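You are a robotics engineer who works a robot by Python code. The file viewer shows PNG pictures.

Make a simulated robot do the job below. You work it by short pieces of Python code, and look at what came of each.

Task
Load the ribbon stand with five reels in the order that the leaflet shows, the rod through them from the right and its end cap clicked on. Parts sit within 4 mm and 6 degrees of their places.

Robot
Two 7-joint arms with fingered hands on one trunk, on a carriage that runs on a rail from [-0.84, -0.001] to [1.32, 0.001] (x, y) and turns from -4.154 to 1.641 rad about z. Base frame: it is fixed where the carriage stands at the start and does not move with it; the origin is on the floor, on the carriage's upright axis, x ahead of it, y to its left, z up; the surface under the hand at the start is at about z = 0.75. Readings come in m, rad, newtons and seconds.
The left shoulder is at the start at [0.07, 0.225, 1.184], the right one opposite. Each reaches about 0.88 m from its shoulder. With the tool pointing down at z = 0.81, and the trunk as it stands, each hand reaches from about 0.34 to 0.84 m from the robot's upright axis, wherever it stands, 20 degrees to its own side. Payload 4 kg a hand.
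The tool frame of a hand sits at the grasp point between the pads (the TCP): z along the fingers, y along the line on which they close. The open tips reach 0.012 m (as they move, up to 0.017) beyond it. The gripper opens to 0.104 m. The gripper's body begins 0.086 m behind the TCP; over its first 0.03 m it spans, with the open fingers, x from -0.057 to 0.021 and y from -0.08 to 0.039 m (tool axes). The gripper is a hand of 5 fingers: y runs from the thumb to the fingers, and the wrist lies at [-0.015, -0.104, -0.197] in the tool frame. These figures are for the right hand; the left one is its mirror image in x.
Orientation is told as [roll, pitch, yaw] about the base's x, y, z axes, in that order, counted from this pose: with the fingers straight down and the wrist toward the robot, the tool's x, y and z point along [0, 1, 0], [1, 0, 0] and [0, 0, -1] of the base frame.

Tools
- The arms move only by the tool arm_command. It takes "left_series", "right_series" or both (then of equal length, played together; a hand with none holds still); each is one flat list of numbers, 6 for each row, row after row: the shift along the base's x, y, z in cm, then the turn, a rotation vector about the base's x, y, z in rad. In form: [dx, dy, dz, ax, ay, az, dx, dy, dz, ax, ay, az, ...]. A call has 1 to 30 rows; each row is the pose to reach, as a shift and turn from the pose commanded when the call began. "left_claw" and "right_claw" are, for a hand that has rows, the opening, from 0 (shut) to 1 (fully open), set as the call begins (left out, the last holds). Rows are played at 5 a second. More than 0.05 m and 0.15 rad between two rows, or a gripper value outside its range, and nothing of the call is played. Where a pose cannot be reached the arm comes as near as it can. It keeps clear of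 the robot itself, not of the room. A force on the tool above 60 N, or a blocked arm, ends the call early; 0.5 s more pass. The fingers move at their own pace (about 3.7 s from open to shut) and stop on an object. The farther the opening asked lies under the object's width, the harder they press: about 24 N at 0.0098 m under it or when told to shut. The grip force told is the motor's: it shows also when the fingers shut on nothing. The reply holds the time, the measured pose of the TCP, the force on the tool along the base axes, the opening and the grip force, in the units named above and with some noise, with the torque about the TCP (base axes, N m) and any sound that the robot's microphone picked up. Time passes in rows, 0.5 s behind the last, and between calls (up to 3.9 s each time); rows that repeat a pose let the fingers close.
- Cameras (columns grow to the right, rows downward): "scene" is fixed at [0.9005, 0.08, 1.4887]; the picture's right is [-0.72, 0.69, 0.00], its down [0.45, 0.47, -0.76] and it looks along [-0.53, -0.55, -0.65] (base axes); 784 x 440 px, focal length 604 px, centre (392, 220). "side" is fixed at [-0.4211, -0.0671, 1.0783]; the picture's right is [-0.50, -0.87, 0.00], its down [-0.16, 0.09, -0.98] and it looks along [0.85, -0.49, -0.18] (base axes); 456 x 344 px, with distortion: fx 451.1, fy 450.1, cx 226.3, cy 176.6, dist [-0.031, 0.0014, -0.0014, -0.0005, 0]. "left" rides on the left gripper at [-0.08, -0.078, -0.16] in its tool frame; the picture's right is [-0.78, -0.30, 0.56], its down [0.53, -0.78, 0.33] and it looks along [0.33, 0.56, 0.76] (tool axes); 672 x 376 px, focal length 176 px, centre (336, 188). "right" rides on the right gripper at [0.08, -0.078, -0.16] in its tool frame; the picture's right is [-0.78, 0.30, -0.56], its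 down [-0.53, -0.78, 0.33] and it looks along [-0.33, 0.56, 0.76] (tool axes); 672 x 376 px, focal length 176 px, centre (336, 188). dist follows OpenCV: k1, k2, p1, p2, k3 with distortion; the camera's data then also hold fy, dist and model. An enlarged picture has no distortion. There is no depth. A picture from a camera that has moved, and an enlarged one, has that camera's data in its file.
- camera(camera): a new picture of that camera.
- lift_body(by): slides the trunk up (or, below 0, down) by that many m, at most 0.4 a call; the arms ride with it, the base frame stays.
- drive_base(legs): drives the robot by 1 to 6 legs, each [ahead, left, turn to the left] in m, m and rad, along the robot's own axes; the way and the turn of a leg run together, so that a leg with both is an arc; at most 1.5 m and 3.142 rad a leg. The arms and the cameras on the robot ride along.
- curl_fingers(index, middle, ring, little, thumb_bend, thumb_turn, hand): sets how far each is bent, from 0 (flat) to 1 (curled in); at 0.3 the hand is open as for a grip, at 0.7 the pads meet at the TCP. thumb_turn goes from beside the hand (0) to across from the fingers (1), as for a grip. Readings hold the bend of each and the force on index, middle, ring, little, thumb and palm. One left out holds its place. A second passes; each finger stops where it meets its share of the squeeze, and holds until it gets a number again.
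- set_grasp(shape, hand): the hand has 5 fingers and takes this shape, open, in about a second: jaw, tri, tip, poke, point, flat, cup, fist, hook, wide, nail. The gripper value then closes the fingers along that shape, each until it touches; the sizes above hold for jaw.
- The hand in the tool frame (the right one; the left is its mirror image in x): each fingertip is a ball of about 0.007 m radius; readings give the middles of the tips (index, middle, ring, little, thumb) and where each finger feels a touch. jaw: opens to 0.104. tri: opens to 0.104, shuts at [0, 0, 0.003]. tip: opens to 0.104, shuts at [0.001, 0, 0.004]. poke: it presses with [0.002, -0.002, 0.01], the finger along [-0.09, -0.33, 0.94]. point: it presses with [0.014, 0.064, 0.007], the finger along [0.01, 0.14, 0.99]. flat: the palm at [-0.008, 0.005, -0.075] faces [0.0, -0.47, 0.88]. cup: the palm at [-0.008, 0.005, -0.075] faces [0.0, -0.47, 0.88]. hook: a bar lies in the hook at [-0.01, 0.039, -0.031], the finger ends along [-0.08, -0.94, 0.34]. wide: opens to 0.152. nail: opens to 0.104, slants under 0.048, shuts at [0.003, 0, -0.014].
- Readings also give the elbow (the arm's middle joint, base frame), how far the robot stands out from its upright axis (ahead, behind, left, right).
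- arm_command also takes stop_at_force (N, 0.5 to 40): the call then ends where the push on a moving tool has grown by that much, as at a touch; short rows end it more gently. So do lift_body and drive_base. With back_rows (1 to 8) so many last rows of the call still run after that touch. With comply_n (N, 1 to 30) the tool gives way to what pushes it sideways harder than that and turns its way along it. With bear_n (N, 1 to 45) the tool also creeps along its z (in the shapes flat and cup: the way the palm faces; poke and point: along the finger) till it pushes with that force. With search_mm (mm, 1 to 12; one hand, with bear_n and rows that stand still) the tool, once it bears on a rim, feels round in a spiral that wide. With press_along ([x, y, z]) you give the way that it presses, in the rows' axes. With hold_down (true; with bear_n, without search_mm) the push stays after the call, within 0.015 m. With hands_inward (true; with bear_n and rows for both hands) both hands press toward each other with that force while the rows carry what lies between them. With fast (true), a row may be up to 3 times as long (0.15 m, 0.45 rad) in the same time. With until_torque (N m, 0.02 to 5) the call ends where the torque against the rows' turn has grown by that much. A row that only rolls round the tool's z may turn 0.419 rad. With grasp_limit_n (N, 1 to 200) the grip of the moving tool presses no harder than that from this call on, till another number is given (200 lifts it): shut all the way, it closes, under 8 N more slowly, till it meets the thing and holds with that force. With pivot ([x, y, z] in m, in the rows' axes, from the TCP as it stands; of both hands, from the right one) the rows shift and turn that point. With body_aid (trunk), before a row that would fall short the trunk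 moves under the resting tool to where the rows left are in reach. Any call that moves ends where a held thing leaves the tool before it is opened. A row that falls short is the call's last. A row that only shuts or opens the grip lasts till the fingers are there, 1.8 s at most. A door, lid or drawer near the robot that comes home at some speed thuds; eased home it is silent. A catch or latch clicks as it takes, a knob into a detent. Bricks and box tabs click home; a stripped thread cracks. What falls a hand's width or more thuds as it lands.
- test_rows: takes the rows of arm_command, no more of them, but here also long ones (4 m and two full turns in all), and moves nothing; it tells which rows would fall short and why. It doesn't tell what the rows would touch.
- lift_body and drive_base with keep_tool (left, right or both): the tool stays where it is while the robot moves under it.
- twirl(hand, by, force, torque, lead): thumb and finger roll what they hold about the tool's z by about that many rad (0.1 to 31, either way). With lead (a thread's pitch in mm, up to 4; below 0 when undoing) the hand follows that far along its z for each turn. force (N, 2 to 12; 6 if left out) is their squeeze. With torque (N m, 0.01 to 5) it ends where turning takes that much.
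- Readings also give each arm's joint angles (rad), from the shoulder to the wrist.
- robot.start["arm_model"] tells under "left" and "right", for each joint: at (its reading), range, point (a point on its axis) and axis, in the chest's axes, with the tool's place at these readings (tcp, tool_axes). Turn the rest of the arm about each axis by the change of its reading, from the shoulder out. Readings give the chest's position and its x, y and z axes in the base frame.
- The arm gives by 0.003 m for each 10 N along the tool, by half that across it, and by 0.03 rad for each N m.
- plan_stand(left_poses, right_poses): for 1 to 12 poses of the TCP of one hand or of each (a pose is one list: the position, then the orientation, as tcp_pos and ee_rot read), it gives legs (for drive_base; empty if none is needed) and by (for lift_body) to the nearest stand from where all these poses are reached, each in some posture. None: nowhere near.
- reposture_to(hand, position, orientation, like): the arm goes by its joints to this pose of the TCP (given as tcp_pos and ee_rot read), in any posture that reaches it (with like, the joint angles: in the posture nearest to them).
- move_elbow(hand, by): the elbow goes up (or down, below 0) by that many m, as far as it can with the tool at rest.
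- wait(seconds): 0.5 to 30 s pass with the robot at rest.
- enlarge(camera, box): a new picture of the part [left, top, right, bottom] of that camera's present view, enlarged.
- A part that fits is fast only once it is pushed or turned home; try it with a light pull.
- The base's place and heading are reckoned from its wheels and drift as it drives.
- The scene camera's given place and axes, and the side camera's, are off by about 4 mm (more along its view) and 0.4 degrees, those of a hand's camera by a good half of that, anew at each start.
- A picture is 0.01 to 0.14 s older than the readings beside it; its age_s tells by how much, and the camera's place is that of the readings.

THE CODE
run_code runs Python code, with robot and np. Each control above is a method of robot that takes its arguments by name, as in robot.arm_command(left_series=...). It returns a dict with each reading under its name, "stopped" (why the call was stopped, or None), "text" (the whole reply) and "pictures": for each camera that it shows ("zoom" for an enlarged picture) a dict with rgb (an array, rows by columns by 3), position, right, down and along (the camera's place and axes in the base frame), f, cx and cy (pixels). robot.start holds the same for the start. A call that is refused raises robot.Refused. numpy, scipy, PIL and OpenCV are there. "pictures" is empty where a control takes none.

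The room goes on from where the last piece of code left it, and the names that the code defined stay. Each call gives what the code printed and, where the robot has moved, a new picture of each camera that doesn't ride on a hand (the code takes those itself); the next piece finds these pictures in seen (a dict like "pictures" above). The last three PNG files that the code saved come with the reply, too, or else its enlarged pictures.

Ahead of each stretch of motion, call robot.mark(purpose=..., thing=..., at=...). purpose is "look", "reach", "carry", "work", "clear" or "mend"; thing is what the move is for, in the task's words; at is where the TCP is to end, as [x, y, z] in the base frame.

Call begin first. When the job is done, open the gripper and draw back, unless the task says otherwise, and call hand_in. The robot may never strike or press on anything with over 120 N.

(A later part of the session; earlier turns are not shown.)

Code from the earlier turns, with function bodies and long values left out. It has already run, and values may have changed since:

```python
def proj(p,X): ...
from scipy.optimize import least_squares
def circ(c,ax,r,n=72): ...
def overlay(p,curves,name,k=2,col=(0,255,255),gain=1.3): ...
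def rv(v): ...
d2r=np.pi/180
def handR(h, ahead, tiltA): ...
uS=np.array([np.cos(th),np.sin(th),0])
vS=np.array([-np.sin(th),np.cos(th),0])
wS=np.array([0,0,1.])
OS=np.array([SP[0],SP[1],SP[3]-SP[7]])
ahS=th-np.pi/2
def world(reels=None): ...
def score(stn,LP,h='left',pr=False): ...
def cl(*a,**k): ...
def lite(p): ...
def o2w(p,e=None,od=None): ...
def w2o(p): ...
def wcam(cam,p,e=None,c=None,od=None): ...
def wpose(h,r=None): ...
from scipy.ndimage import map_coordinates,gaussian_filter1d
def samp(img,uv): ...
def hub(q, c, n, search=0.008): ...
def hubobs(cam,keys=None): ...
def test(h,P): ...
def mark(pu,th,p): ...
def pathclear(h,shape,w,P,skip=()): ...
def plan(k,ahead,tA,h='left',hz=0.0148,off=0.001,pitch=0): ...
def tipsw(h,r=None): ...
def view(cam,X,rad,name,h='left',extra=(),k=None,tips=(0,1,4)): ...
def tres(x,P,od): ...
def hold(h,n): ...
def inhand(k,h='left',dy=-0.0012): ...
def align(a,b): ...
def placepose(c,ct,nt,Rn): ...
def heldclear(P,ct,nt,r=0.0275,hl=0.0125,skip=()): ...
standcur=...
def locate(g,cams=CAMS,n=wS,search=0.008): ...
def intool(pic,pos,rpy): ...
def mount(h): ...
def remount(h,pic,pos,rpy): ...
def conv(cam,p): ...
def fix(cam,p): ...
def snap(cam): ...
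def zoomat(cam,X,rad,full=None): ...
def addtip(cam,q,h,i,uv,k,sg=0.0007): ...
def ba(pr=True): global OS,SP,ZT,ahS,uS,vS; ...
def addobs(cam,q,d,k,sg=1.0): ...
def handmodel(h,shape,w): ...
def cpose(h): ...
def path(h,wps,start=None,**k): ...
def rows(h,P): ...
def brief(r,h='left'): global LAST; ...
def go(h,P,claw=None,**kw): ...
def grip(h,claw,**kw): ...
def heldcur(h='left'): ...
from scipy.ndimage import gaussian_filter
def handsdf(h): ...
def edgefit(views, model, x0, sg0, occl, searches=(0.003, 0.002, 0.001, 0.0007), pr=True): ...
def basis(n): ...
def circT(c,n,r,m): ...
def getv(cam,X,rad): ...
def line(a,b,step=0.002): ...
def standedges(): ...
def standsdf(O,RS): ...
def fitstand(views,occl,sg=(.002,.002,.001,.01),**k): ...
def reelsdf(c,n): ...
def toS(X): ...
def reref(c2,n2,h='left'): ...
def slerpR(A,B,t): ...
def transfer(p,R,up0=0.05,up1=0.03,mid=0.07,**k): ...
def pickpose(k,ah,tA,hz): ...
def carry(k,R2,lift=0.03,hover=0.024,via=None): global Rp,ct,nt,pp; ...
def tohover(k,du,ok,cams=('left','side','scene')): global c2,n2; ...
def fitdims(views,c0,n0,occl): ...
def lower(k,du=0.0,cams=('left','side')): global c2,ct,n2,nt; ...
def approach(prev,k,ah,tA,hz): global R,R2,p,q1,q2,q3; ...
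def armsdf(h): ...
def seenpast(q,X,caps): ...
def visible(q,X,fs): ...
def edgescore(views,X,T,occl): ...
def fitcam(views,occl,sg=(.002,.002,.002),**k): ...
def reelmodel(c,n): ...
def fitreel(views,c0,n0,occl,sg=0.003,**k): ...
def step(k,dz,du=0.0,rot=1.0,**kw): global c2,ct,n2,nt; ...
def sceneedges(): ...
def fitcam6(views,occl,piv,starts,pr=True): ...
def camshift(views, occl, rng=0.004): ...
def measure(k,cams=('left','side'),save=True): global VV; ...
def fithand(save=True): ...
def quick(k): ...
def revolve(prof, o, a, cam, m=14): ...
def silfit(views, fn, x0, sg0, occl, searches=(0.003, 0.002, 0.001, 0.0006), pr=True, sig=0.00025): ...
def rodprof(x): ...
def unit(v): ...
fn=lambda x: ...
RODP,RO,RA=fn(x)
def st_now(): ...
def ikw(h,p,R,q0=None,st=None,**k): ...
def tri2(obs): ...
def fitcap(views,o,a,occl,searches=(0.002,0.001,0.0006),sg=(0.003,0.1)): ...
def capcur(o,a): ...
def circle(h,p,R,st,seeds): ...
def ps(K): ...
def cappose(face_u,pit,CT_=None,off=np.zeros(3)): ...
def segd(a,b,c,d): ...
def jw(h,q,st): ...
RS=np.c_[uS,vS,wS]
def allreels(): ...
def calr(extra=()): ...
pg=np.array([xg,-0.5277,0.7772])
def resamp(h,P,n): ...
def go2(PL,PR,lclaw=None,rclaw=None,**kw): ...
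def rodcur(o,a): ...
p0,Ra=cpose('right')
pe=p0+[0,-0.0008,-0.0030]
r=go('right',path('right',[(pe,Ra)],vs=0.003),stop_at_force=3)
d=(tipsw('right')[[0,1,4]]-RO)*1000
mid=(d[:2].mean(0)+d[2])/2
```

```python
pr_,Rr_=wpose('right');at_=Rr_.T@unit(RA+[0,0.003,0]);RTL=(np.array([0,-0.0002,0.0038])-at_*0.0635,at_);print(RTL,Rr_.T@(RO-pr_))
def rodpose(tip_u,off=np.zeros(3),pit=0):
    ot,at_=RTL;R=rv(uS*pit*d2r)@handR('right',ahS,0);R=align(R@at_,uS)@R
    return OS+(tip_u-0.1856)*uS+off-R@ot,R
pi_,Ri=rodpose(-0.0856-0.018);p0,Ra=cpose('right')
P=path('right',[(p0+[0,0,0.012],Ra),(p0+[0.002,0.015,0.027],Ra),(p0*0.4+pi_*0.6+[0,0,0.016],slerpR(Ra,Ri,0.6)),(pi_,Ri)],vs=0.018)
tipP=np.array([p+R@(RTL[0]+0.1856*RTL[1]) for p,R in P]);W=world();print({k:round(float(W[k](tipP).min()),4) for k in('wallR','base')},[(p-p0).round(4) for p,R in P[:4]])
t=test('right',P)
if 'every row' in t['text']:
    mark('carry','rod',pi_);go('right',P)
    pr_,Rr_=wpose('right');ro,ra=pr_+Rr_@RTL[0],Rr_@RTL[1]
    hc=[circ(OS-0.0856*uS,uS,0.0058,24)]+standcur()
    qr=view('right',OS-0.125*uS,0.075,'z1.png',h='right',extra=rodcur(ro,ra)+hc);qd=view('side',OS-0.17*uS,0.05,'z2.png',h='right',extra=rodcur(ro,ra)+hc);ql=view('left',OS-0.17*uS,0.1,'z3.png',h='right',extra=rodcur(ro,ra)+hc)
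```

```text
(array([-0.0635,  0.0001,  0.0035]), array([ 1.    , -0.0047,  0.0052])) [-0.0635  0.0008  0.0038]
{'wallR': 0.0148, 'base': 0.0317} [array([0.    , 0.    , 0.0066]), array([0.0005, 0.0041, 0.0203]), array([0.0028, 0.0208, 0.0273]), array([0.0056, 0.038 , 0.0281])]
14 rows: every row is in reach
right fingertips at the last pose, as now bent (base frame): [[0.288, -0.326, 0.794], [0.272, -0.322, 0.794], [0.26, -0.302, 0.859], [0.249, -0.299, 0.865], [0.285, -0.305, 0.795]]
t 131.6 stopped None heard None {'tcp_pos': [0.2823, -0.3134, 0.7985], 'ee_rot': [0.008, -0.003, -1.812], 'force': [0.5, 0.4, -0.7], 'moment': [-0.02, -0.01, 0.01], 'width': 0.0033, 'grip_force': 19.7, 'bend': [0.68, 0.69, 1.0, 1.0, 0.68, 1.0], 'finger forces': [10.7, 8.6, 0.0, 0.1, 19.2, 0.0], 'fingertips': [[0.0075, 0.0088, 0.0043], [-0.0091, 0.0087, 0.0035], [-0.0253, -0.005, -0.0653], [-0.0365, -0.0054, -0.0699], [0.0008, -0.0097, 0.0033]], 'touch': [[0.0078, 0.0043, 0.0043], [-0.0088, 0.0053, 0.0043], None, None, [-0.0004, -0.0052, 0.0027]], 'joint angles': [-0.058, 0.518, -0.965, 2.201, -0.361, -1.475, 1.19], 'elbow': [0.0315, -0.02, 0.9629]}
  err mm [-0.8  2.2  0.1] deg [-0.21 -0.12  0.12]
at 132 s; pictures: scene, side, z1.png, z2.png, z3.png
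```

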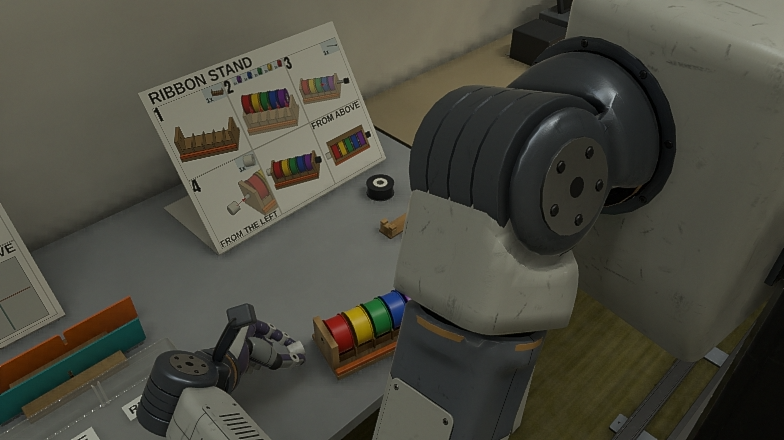

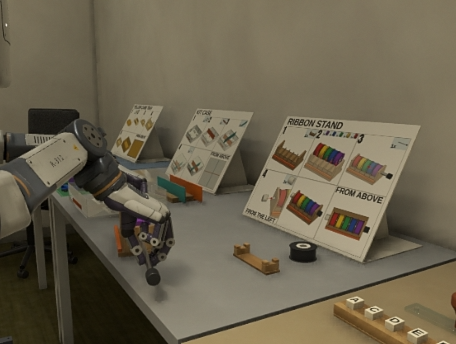

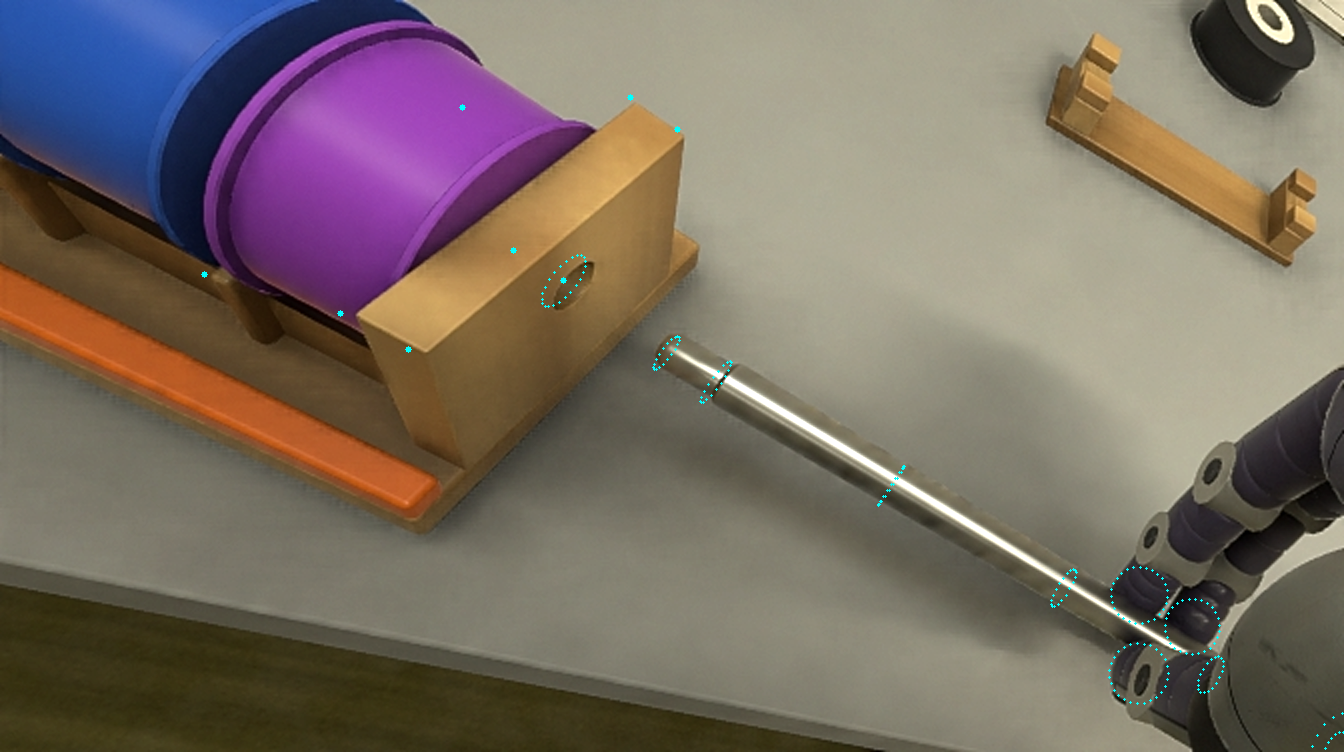

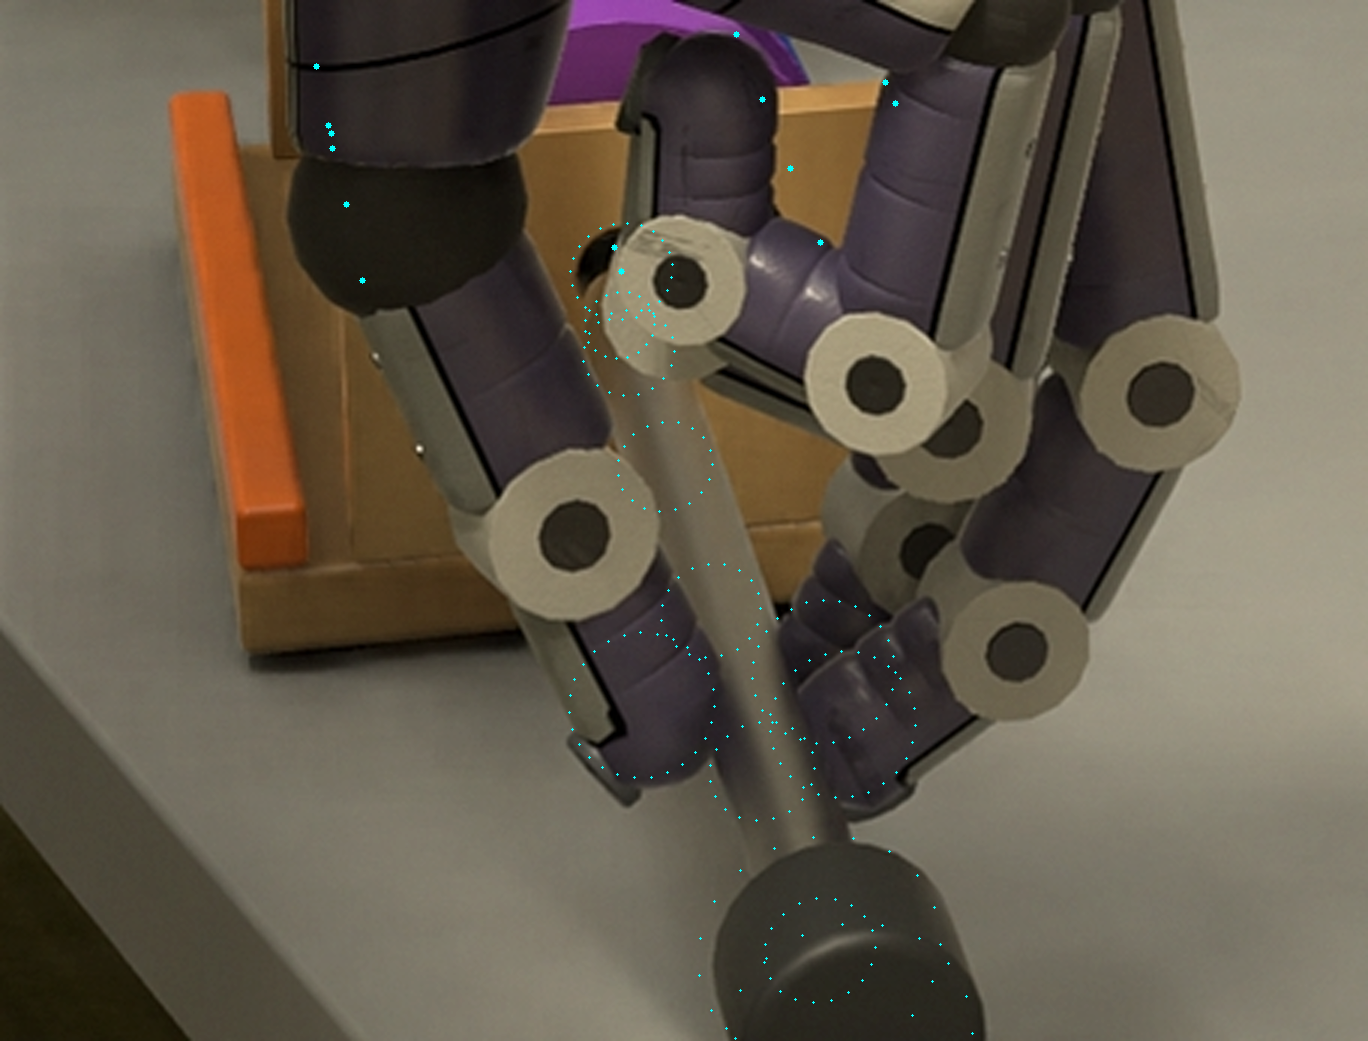

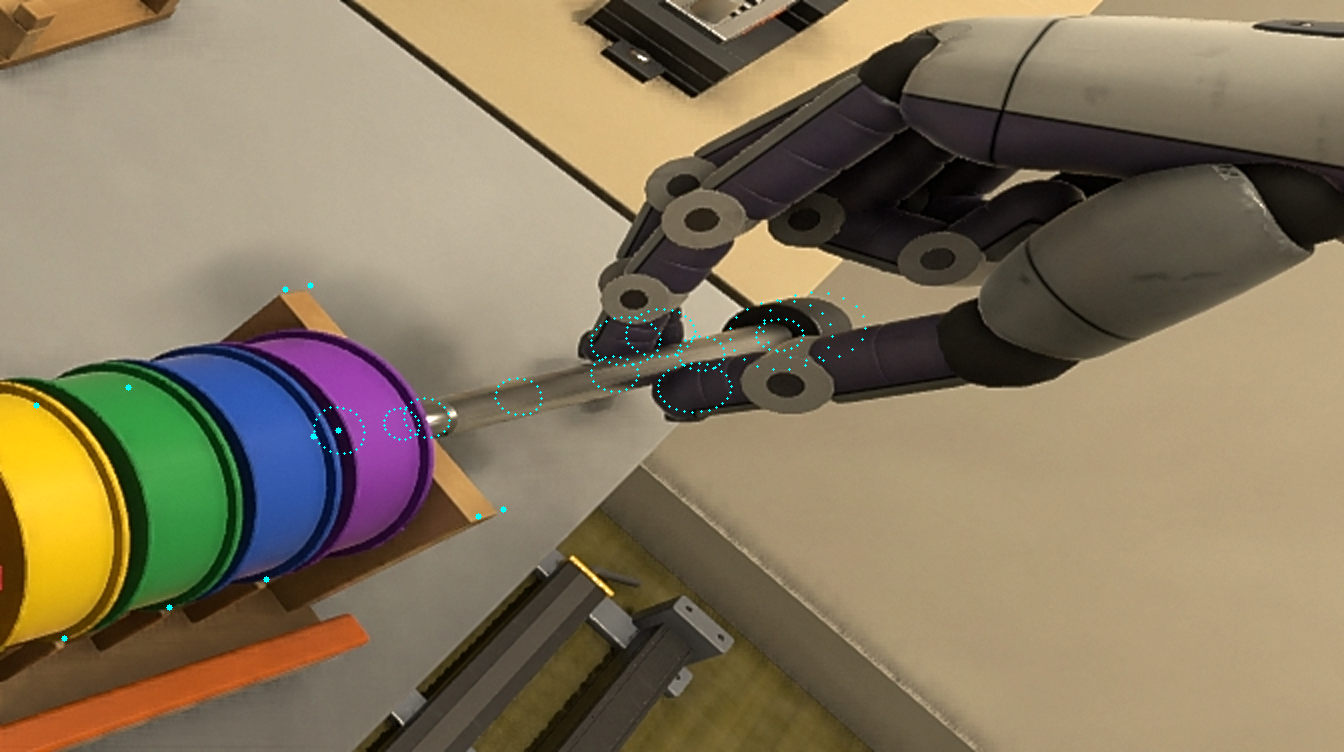

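```python
def reg(cam,X,rad,rng=0.004):
    q=getv(cam,X,rad);oc=allreels()+[handsdf('left'),handsdf('right')];x=camshift([q],oc,rng=rng);q['position']=q['position']-RS@x;return q,-RS@x
def sv(cam,X,rad,d):
    q=getv(cam,X,rad);q['position']=q['position']+d;return q
qr0,dr=reg('right',OS-0.055*uS-0.015*wS,0.06,0.005);ql0,dl=reg('left',OS-0.03*uS-0.01*wS,0.06);qd0,dd=reg('side',OS-0.07*uS-0.015*wS,0.055,0.002)
qr=sv('right',OS-0.15*uS,0.055,dr);ql=sv('left',OS-0.19*uS,0.055,dl);qd=sv('side',OS-0.2*uS,0.05,dd)
def fitrod(views,o,a,occl,searches=(0.003,0.002,0.001,0.0006),sg=(0.003,0.02),s0=0.09):
    c=o+a*s0
    def fn(x):
        aa=unit(a+x[3]*vS+x[4]*wS);return RODP,c+RS@x[:3]-aa*s0,aa
    x=silfit(views,fn,np.zeros(5),[sg[0]]*3+[sg[1]]*2,occl,searches=searches);o,a=fn(x)[1:]
    print('  rod knob',(RS.T@(o-OS)*1000).round(2),'tip',(RS.T@(o+0.1856*a-OS)*1000).round(2),'deg',(RS.T@a/d2r)[1:].round(2));return o,a
oc=allreels()+[handsdf('right'),standsdf(OS,RS)]
o1,a1=fitrod([qr,ql,qd],ro+dr,ra,oc);fitrod([qr,qd],o1,a1,oc,(0.001,0.0006));fitrod([qr,ql],o1,a1,oc,(0.001,0.0006))
print('reading',RS.T@(ro+dr-OS)*1000,RS.T@(ro+dr+0.1856*ra-OS)*1000)
overlay(qr,rodcur(o1,a1)+hc,'z1.png',2);overlay(qd,rodcur(o1,a1)+hc,'z2.png',3);overlay(ql,rodcur(o1,a1)+hc,'z3.png',2)
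```

```text
   camshift -0.851 [-0.73 -1.37 -1.86]
   camshift -0.957 [ 0.69  0.54 -1.38]
   camshift -0.612 [20.41 -1.4  -6.17]
  silfit [97, 123, 111] inl 0.76 x [-0.66 -1.93 -2.03 10.29 20.41]
  rod knob [-290.41    0.32   -2.11] tip [-104.88    2.63    2.2 ] deg [0.71 1.33]
  silfit [94, 110] inl 0.77 x [ 0.13 -0.2  -0.07  0.98 -0.89]
  rod knob [-290.29    0.03   -2.1 ] tip [-104.75    2.52    2.05] deg [0.77 1.28]
  silfit [97, 122] inl 0.89 x [ 0.1   0.19  0.32 -3.08 -5.91]
  rod knob [-290.33    0.78   -1.25] tip [-104.76    2.52    1.96] deg [0.54 0.99]
reading [-289.7845    3.1694    1.7561] [-104.1857    3.5709    2.2786]
at 132 s; pictures: z1.png, z2.png, z3.png
```

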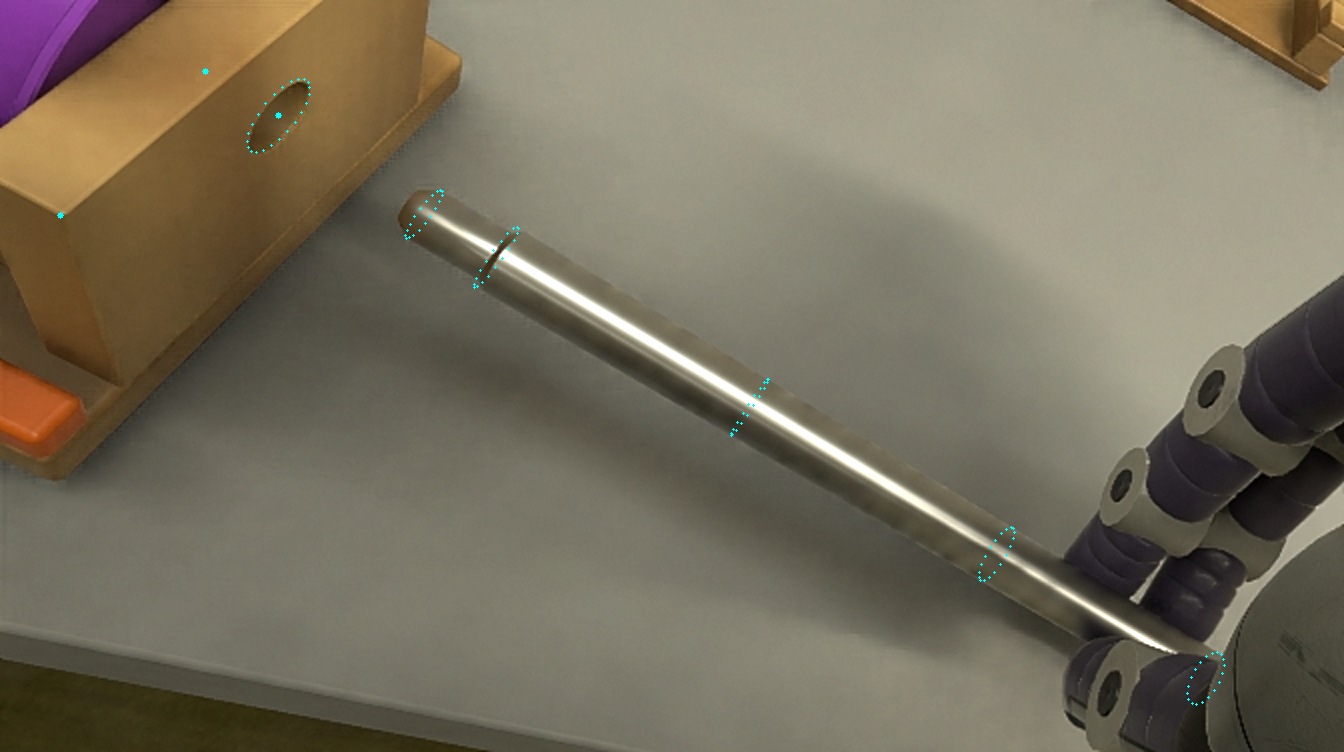

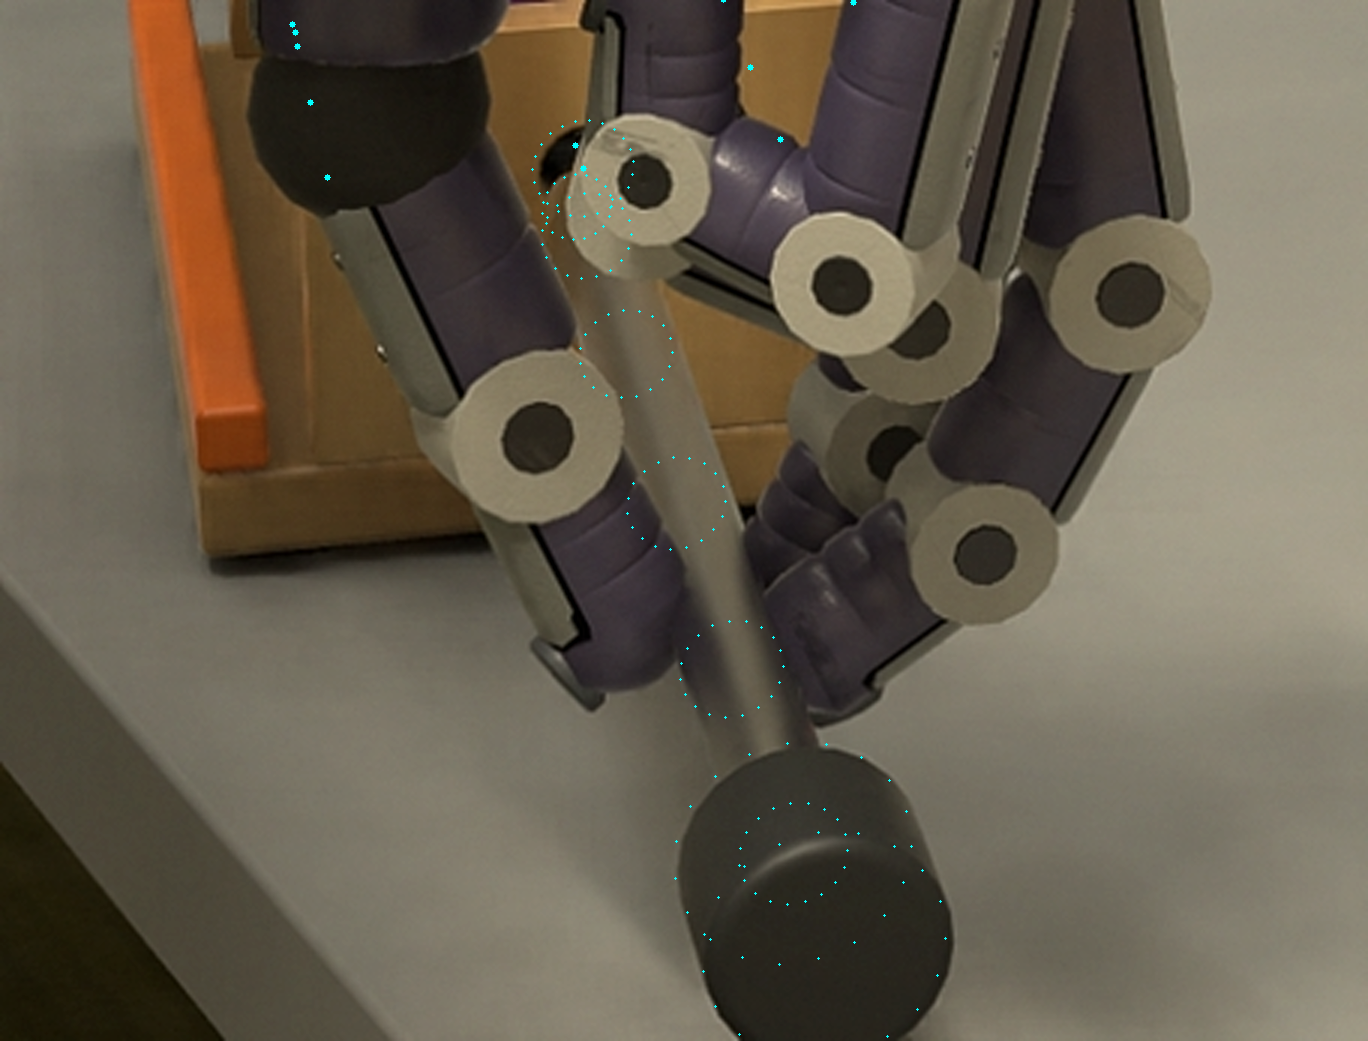

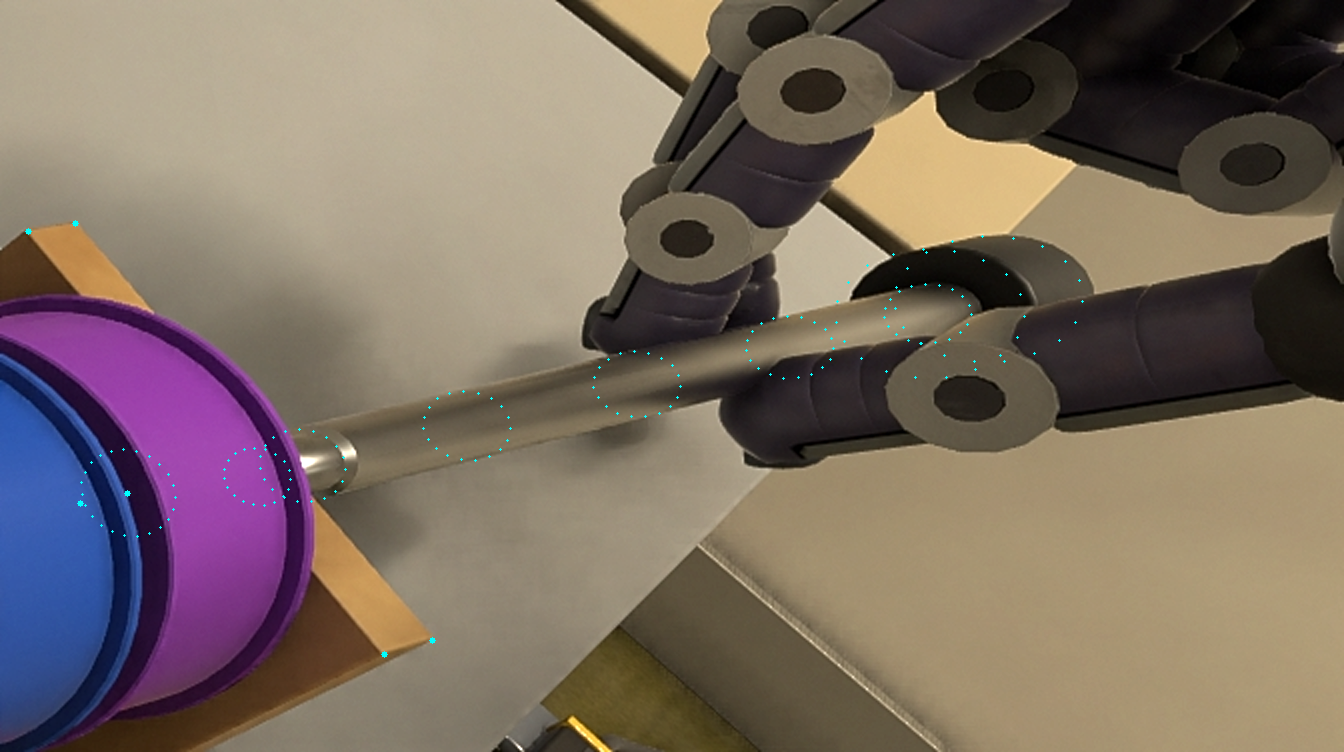

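```python
qd['position']=qd['position']-dd
o1,a1=fitrod([qr,ql,qd],o1,a1,oc,(0.002,0.001,0.0006));fitrod([qr,qd],o1,a1,oc,(0.001,0.0006))
def holefit(q,u,r0=0.0056,c0=(0,0)):
    im=gaussian_filter(np.sqrt(q['rgb'][...,0].astype(float)),1.0);ph=np.linspace(0,2*np.pi,90,endpoint=False);D=np.outer(np.cos(ph),vS)+np.outer(np.sin(ph),wS);c=OS+u*uS+c0[0]*vS+c0[1]*wS
    rr=np.linspace(r0-0.0015,r0+0.0015,61);V=np.array([samp(im,proj(q,c+r*D)) for r in rr]).T;G=abs(gaussian_filter1d(V,2,axis=1,order=1));i=G.argmax(1);w=G.max(1);ok=(w>np.percentile(w,25))&(i>1)&(i<59)
    Y=np.c_[np.cos(ph),np.sin(ph)][ok]*rr[i][ok,None]+c0
    s=least_squares(lambda x:(np.linalg.norm(Y-x[:2],axis=1)-x[2])/1e-4,[0,0,r0],loss='cauchy',x_scale=1e-3);print('  hole',(s.x*1000).round(2),np.mean(abs(s.fun)<1.5).round(2));return s.x
qh=sv('right',OS-0.096*uS,0.018,dr);x=holefit(qh,-0.0856)
overlay(qh,[circ(OS-0.0856*uS+x[0]*vS+x[1]*wS,uS,x[2],30)]+rodcur(o1,a1),'z1.png',2)
qh=sv('left',OS+0.1*uS,0.025,dl);x=holefit(qh,0.0856);overlay(qh,[circ(OS+0.0856*uS+x[0]*vS+x[1]*wS,uS,x[2],30)]+standcur(),'z2.png',2)
qh=getv('scene',OS+0.1*uS,0.025);x=holefit(qh,0.0856);overlay(qh,[circ(OS+0.0856*uS+x[0]*vS+x[1]*wS,uS,x[2],30)]+standcur(),'z3.png',2)
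```

```text
silfit [98, 128, 116] inl 0.8 x [ 0.05  0.29  0.85 -1.73 -6.4 ]
  rod knob [-290.37    0.76   -0.68] tip [-104.81    2.75    2.45] deg [0.61 0.96]
  silfit [97, 118] inl 0.76 x [-0.01 -0.03  0.19 -0.07 -2.44]
  rod knob [-290.39    0.74   -0.26] tip [-104.82    2.72    2.41] deg [0.61 0.82]
  hole [-0.11 -0.63  5.65] 0.91
  hole [-0.04 -0.78  5.63] 0.87
  hole [-0.88 -1.31  5.7 ] 0.46
at 132 s; pictures: z1.png, z2.png, z3.png
```

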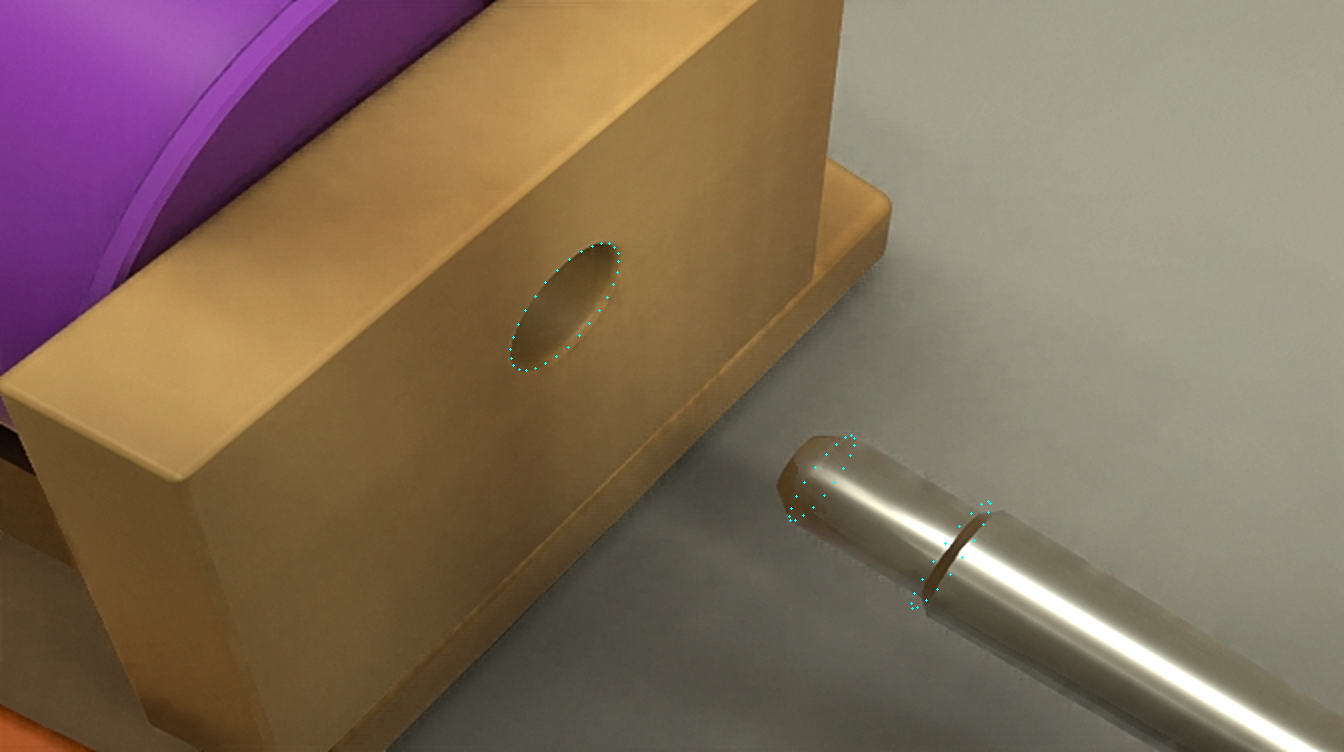

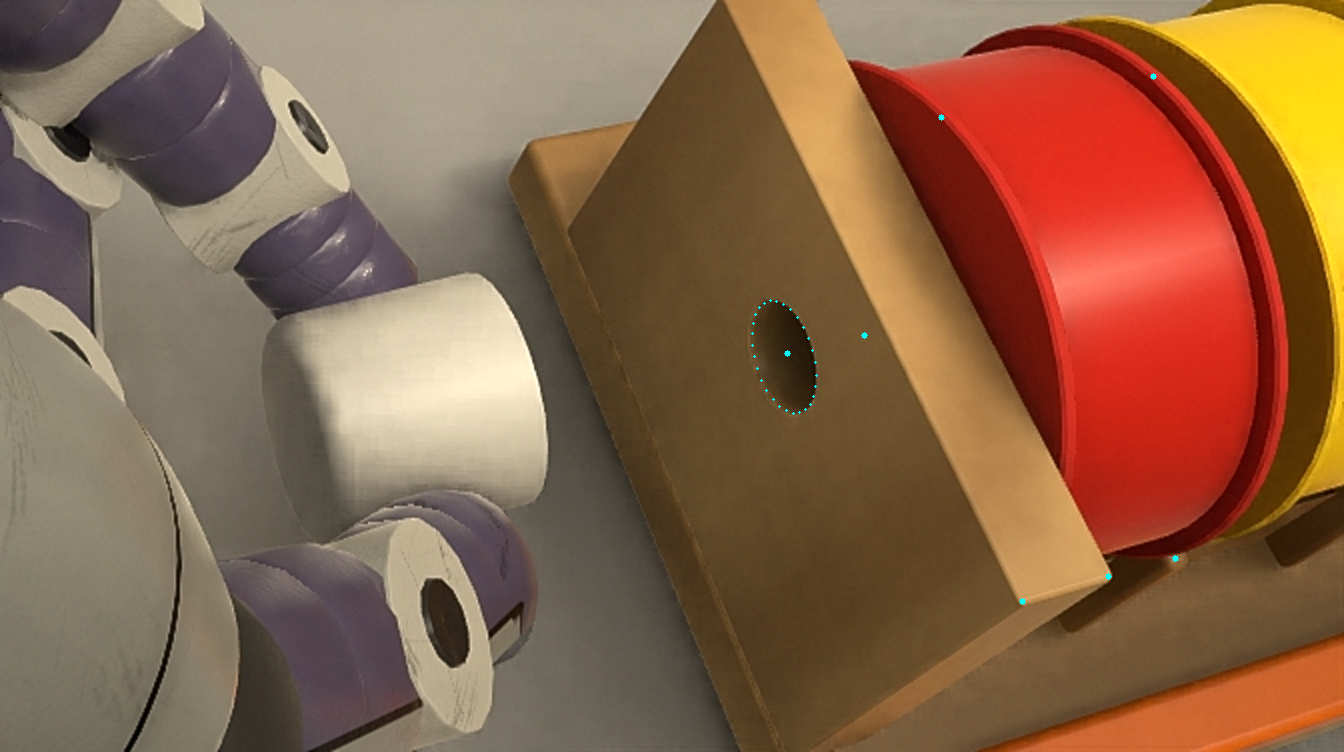

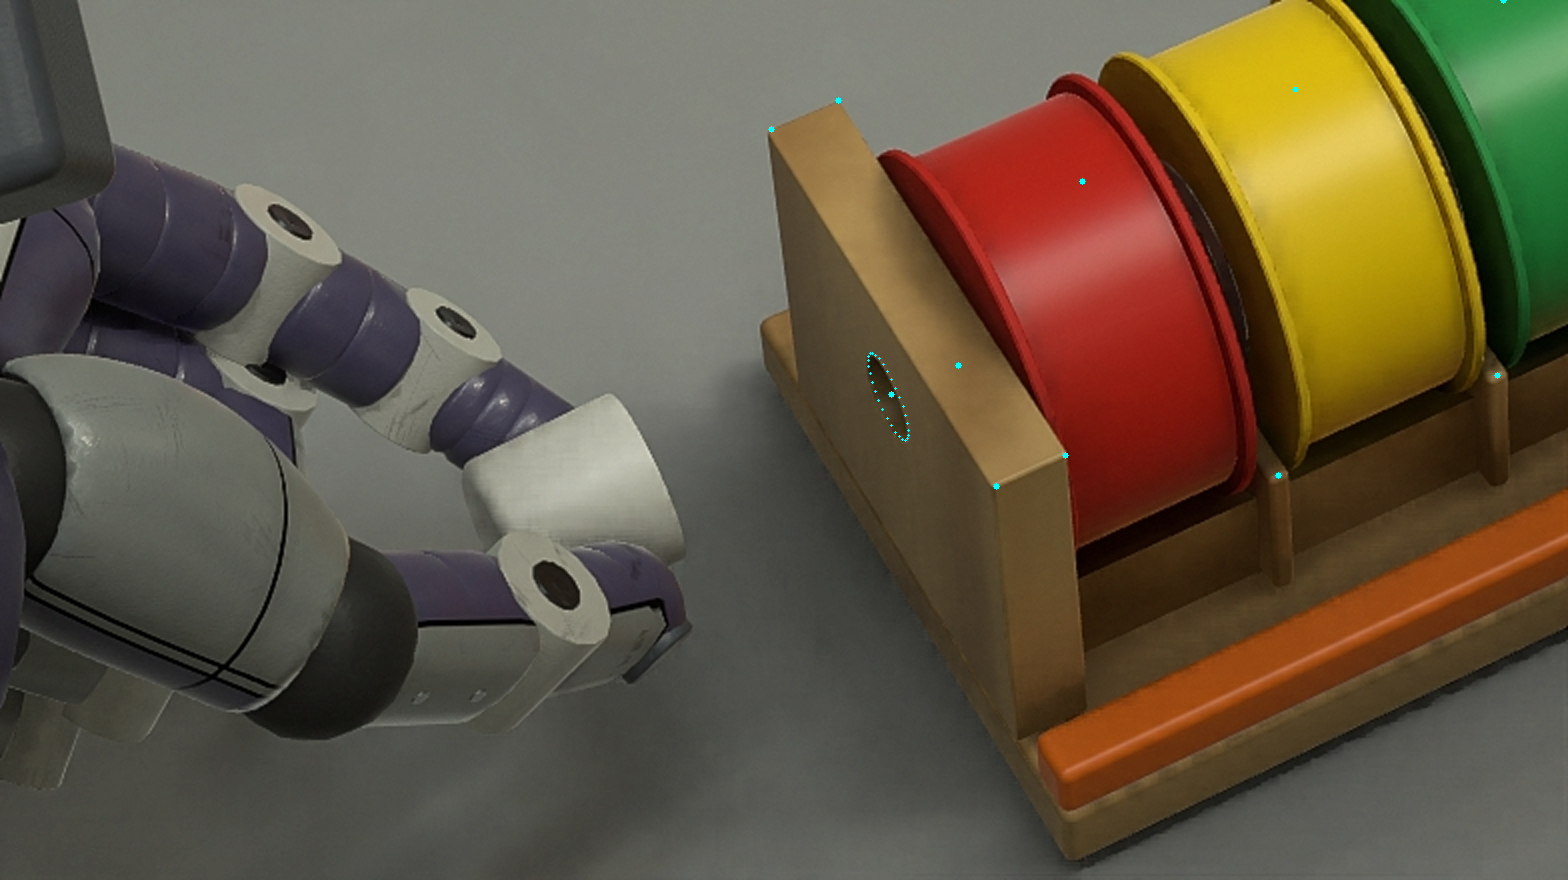

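```python
A0=OS-0.0006*wS;hc=[circ(A0-0.0856*uS,uS,0.0056,24)]+standcur()
def rodmove(o,a,tip_u,gain=1.0,off=np.zeros(3),rot=True):
    # commanded pose that brings the seen rod (o,a) onto the axis
    p0,Ra=cpose('right');Q=align(a,uS) if rot else np.eye(3);g=o+a*0.0635;gt=A0+(tip_u-0.1856+0.0635)*uS+off;d=gt-g;d=uS*(d@uS)+gain*(d-uS*(d@uS))
    return p0+d,Q@Ra
def meas(show=True,cams='rls'):
    global dr,qr,ql,qd,dl
    pr_,Rr_=wpose('right');qr0,dr=reg('right',OS-0.055*uS-0.015*wS,0.06,0.004);ql0,dl=reg('left',OS-0.03*uS-0.01*wS,0.06,0.002)
    ro,ra=pr_+dr+Rr_@RTL[0],Rr_@RTL[1];g=ro+0.0635*ra
    qr=sv('right',(g+OS-0.08*uS)/2,0.055,dr);ql=sv('left',g,0.055,dl);qd=getv('side',g,0.05)
    o,a=fitrod([q for q,c in zip((qr,ql,qd),'rls') if c in cams],ro,ra,allreels()+[handsdf('right'),standsdf(OS,RS)],(0.002,0.001,0.0006),sg=(0.002,0.01),s0=0.0635)
    print('  by hand pose',(RS.T@(ro-OS)*1000).round(2),(RS.T@(ro+0.1856*ra-OS)*1000).round(2))
    overlay(qr,rodcur(o,a)+hc,'z1.png',2);overlay(qd,rodcur(o,a)+hc,'z2.png',3);overlay(ql,rodcur(o,a)+hc,'z3.png',2);return o,a
pr_,Rr_=wpose('right');RTL=(Rr_.T@(o1-pr_-dr),Rr_.T@a1);print(RTL)
pe,Re=rodmove(o1,a1,-0.0885,0.8)
go('right',path('right',[(pe,Re)],vs=0.005),stop_at_force=2.5)
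o1,a1=meas()
```

```text
(array([-0.0641,  0.0025,  0.0059]), array([ 0.9999, -0.0133, -0.0089]))
t 132.9 stopped None heard None {'tcp_pos': [0.296, -0.3198, 0.798], 'ee_rot': [-0.008, -0.001, -1.828], 'force': [0.6, -0.1, -1.7], 'moment': [-0.02, -0.01, 0.02], 'width': 0.0031, 'grip_force': 19.9, 'bend': [0.68, 0.68, 1.0, 1.0, 0.68, 1.0], 'finger forces': [10.0, 9.2, 0.1, 0.1, 19.2, 0.1], 'fingertips': [[0.0086, 0.0095, 0.0053], [-0.0105, 0.0089, 0.0035], [-0.0247, -0.0036, -0.0652], [-0.0365, -0.0054, -0.0699], [0.0008, -0.0097, 0.0033]], 'touch': [[0.0092, 0.0043, 0.0046], [-0.01, 0.0054, 0.0039], None, None, [-0.0002, -0.0047, 0.0027]], 'joint angles': [-0.035, 0.445, -0.981, 2.164, -0.391, -1.527, 1.173], 'elbow': [0.054, -0.0306, 0.9544]}
  err mm [-2.7  0.8  0.4] deg [-0.1  -0.19 -0.18]
   camshift -0.848 [-2.19 -1.73 -2.15]
   camshift -0.942 [ 0.77  0.56 -1.27]
  silfit [96, 99, 131] inl 0.82 x [-0.11  0.48  0.6  -1.27  5.59]
  rod knob [-274.32   -0.26    0.38] tip [-88.73  -1.48   1.57] deg [-0.38  0.37]
  by hand pose [-274.21   -0.82    0.13] [-88.61  -1.8    0.29]
at 133 s; pictures: scene, side, z1.png, z2.png, z3.png
```

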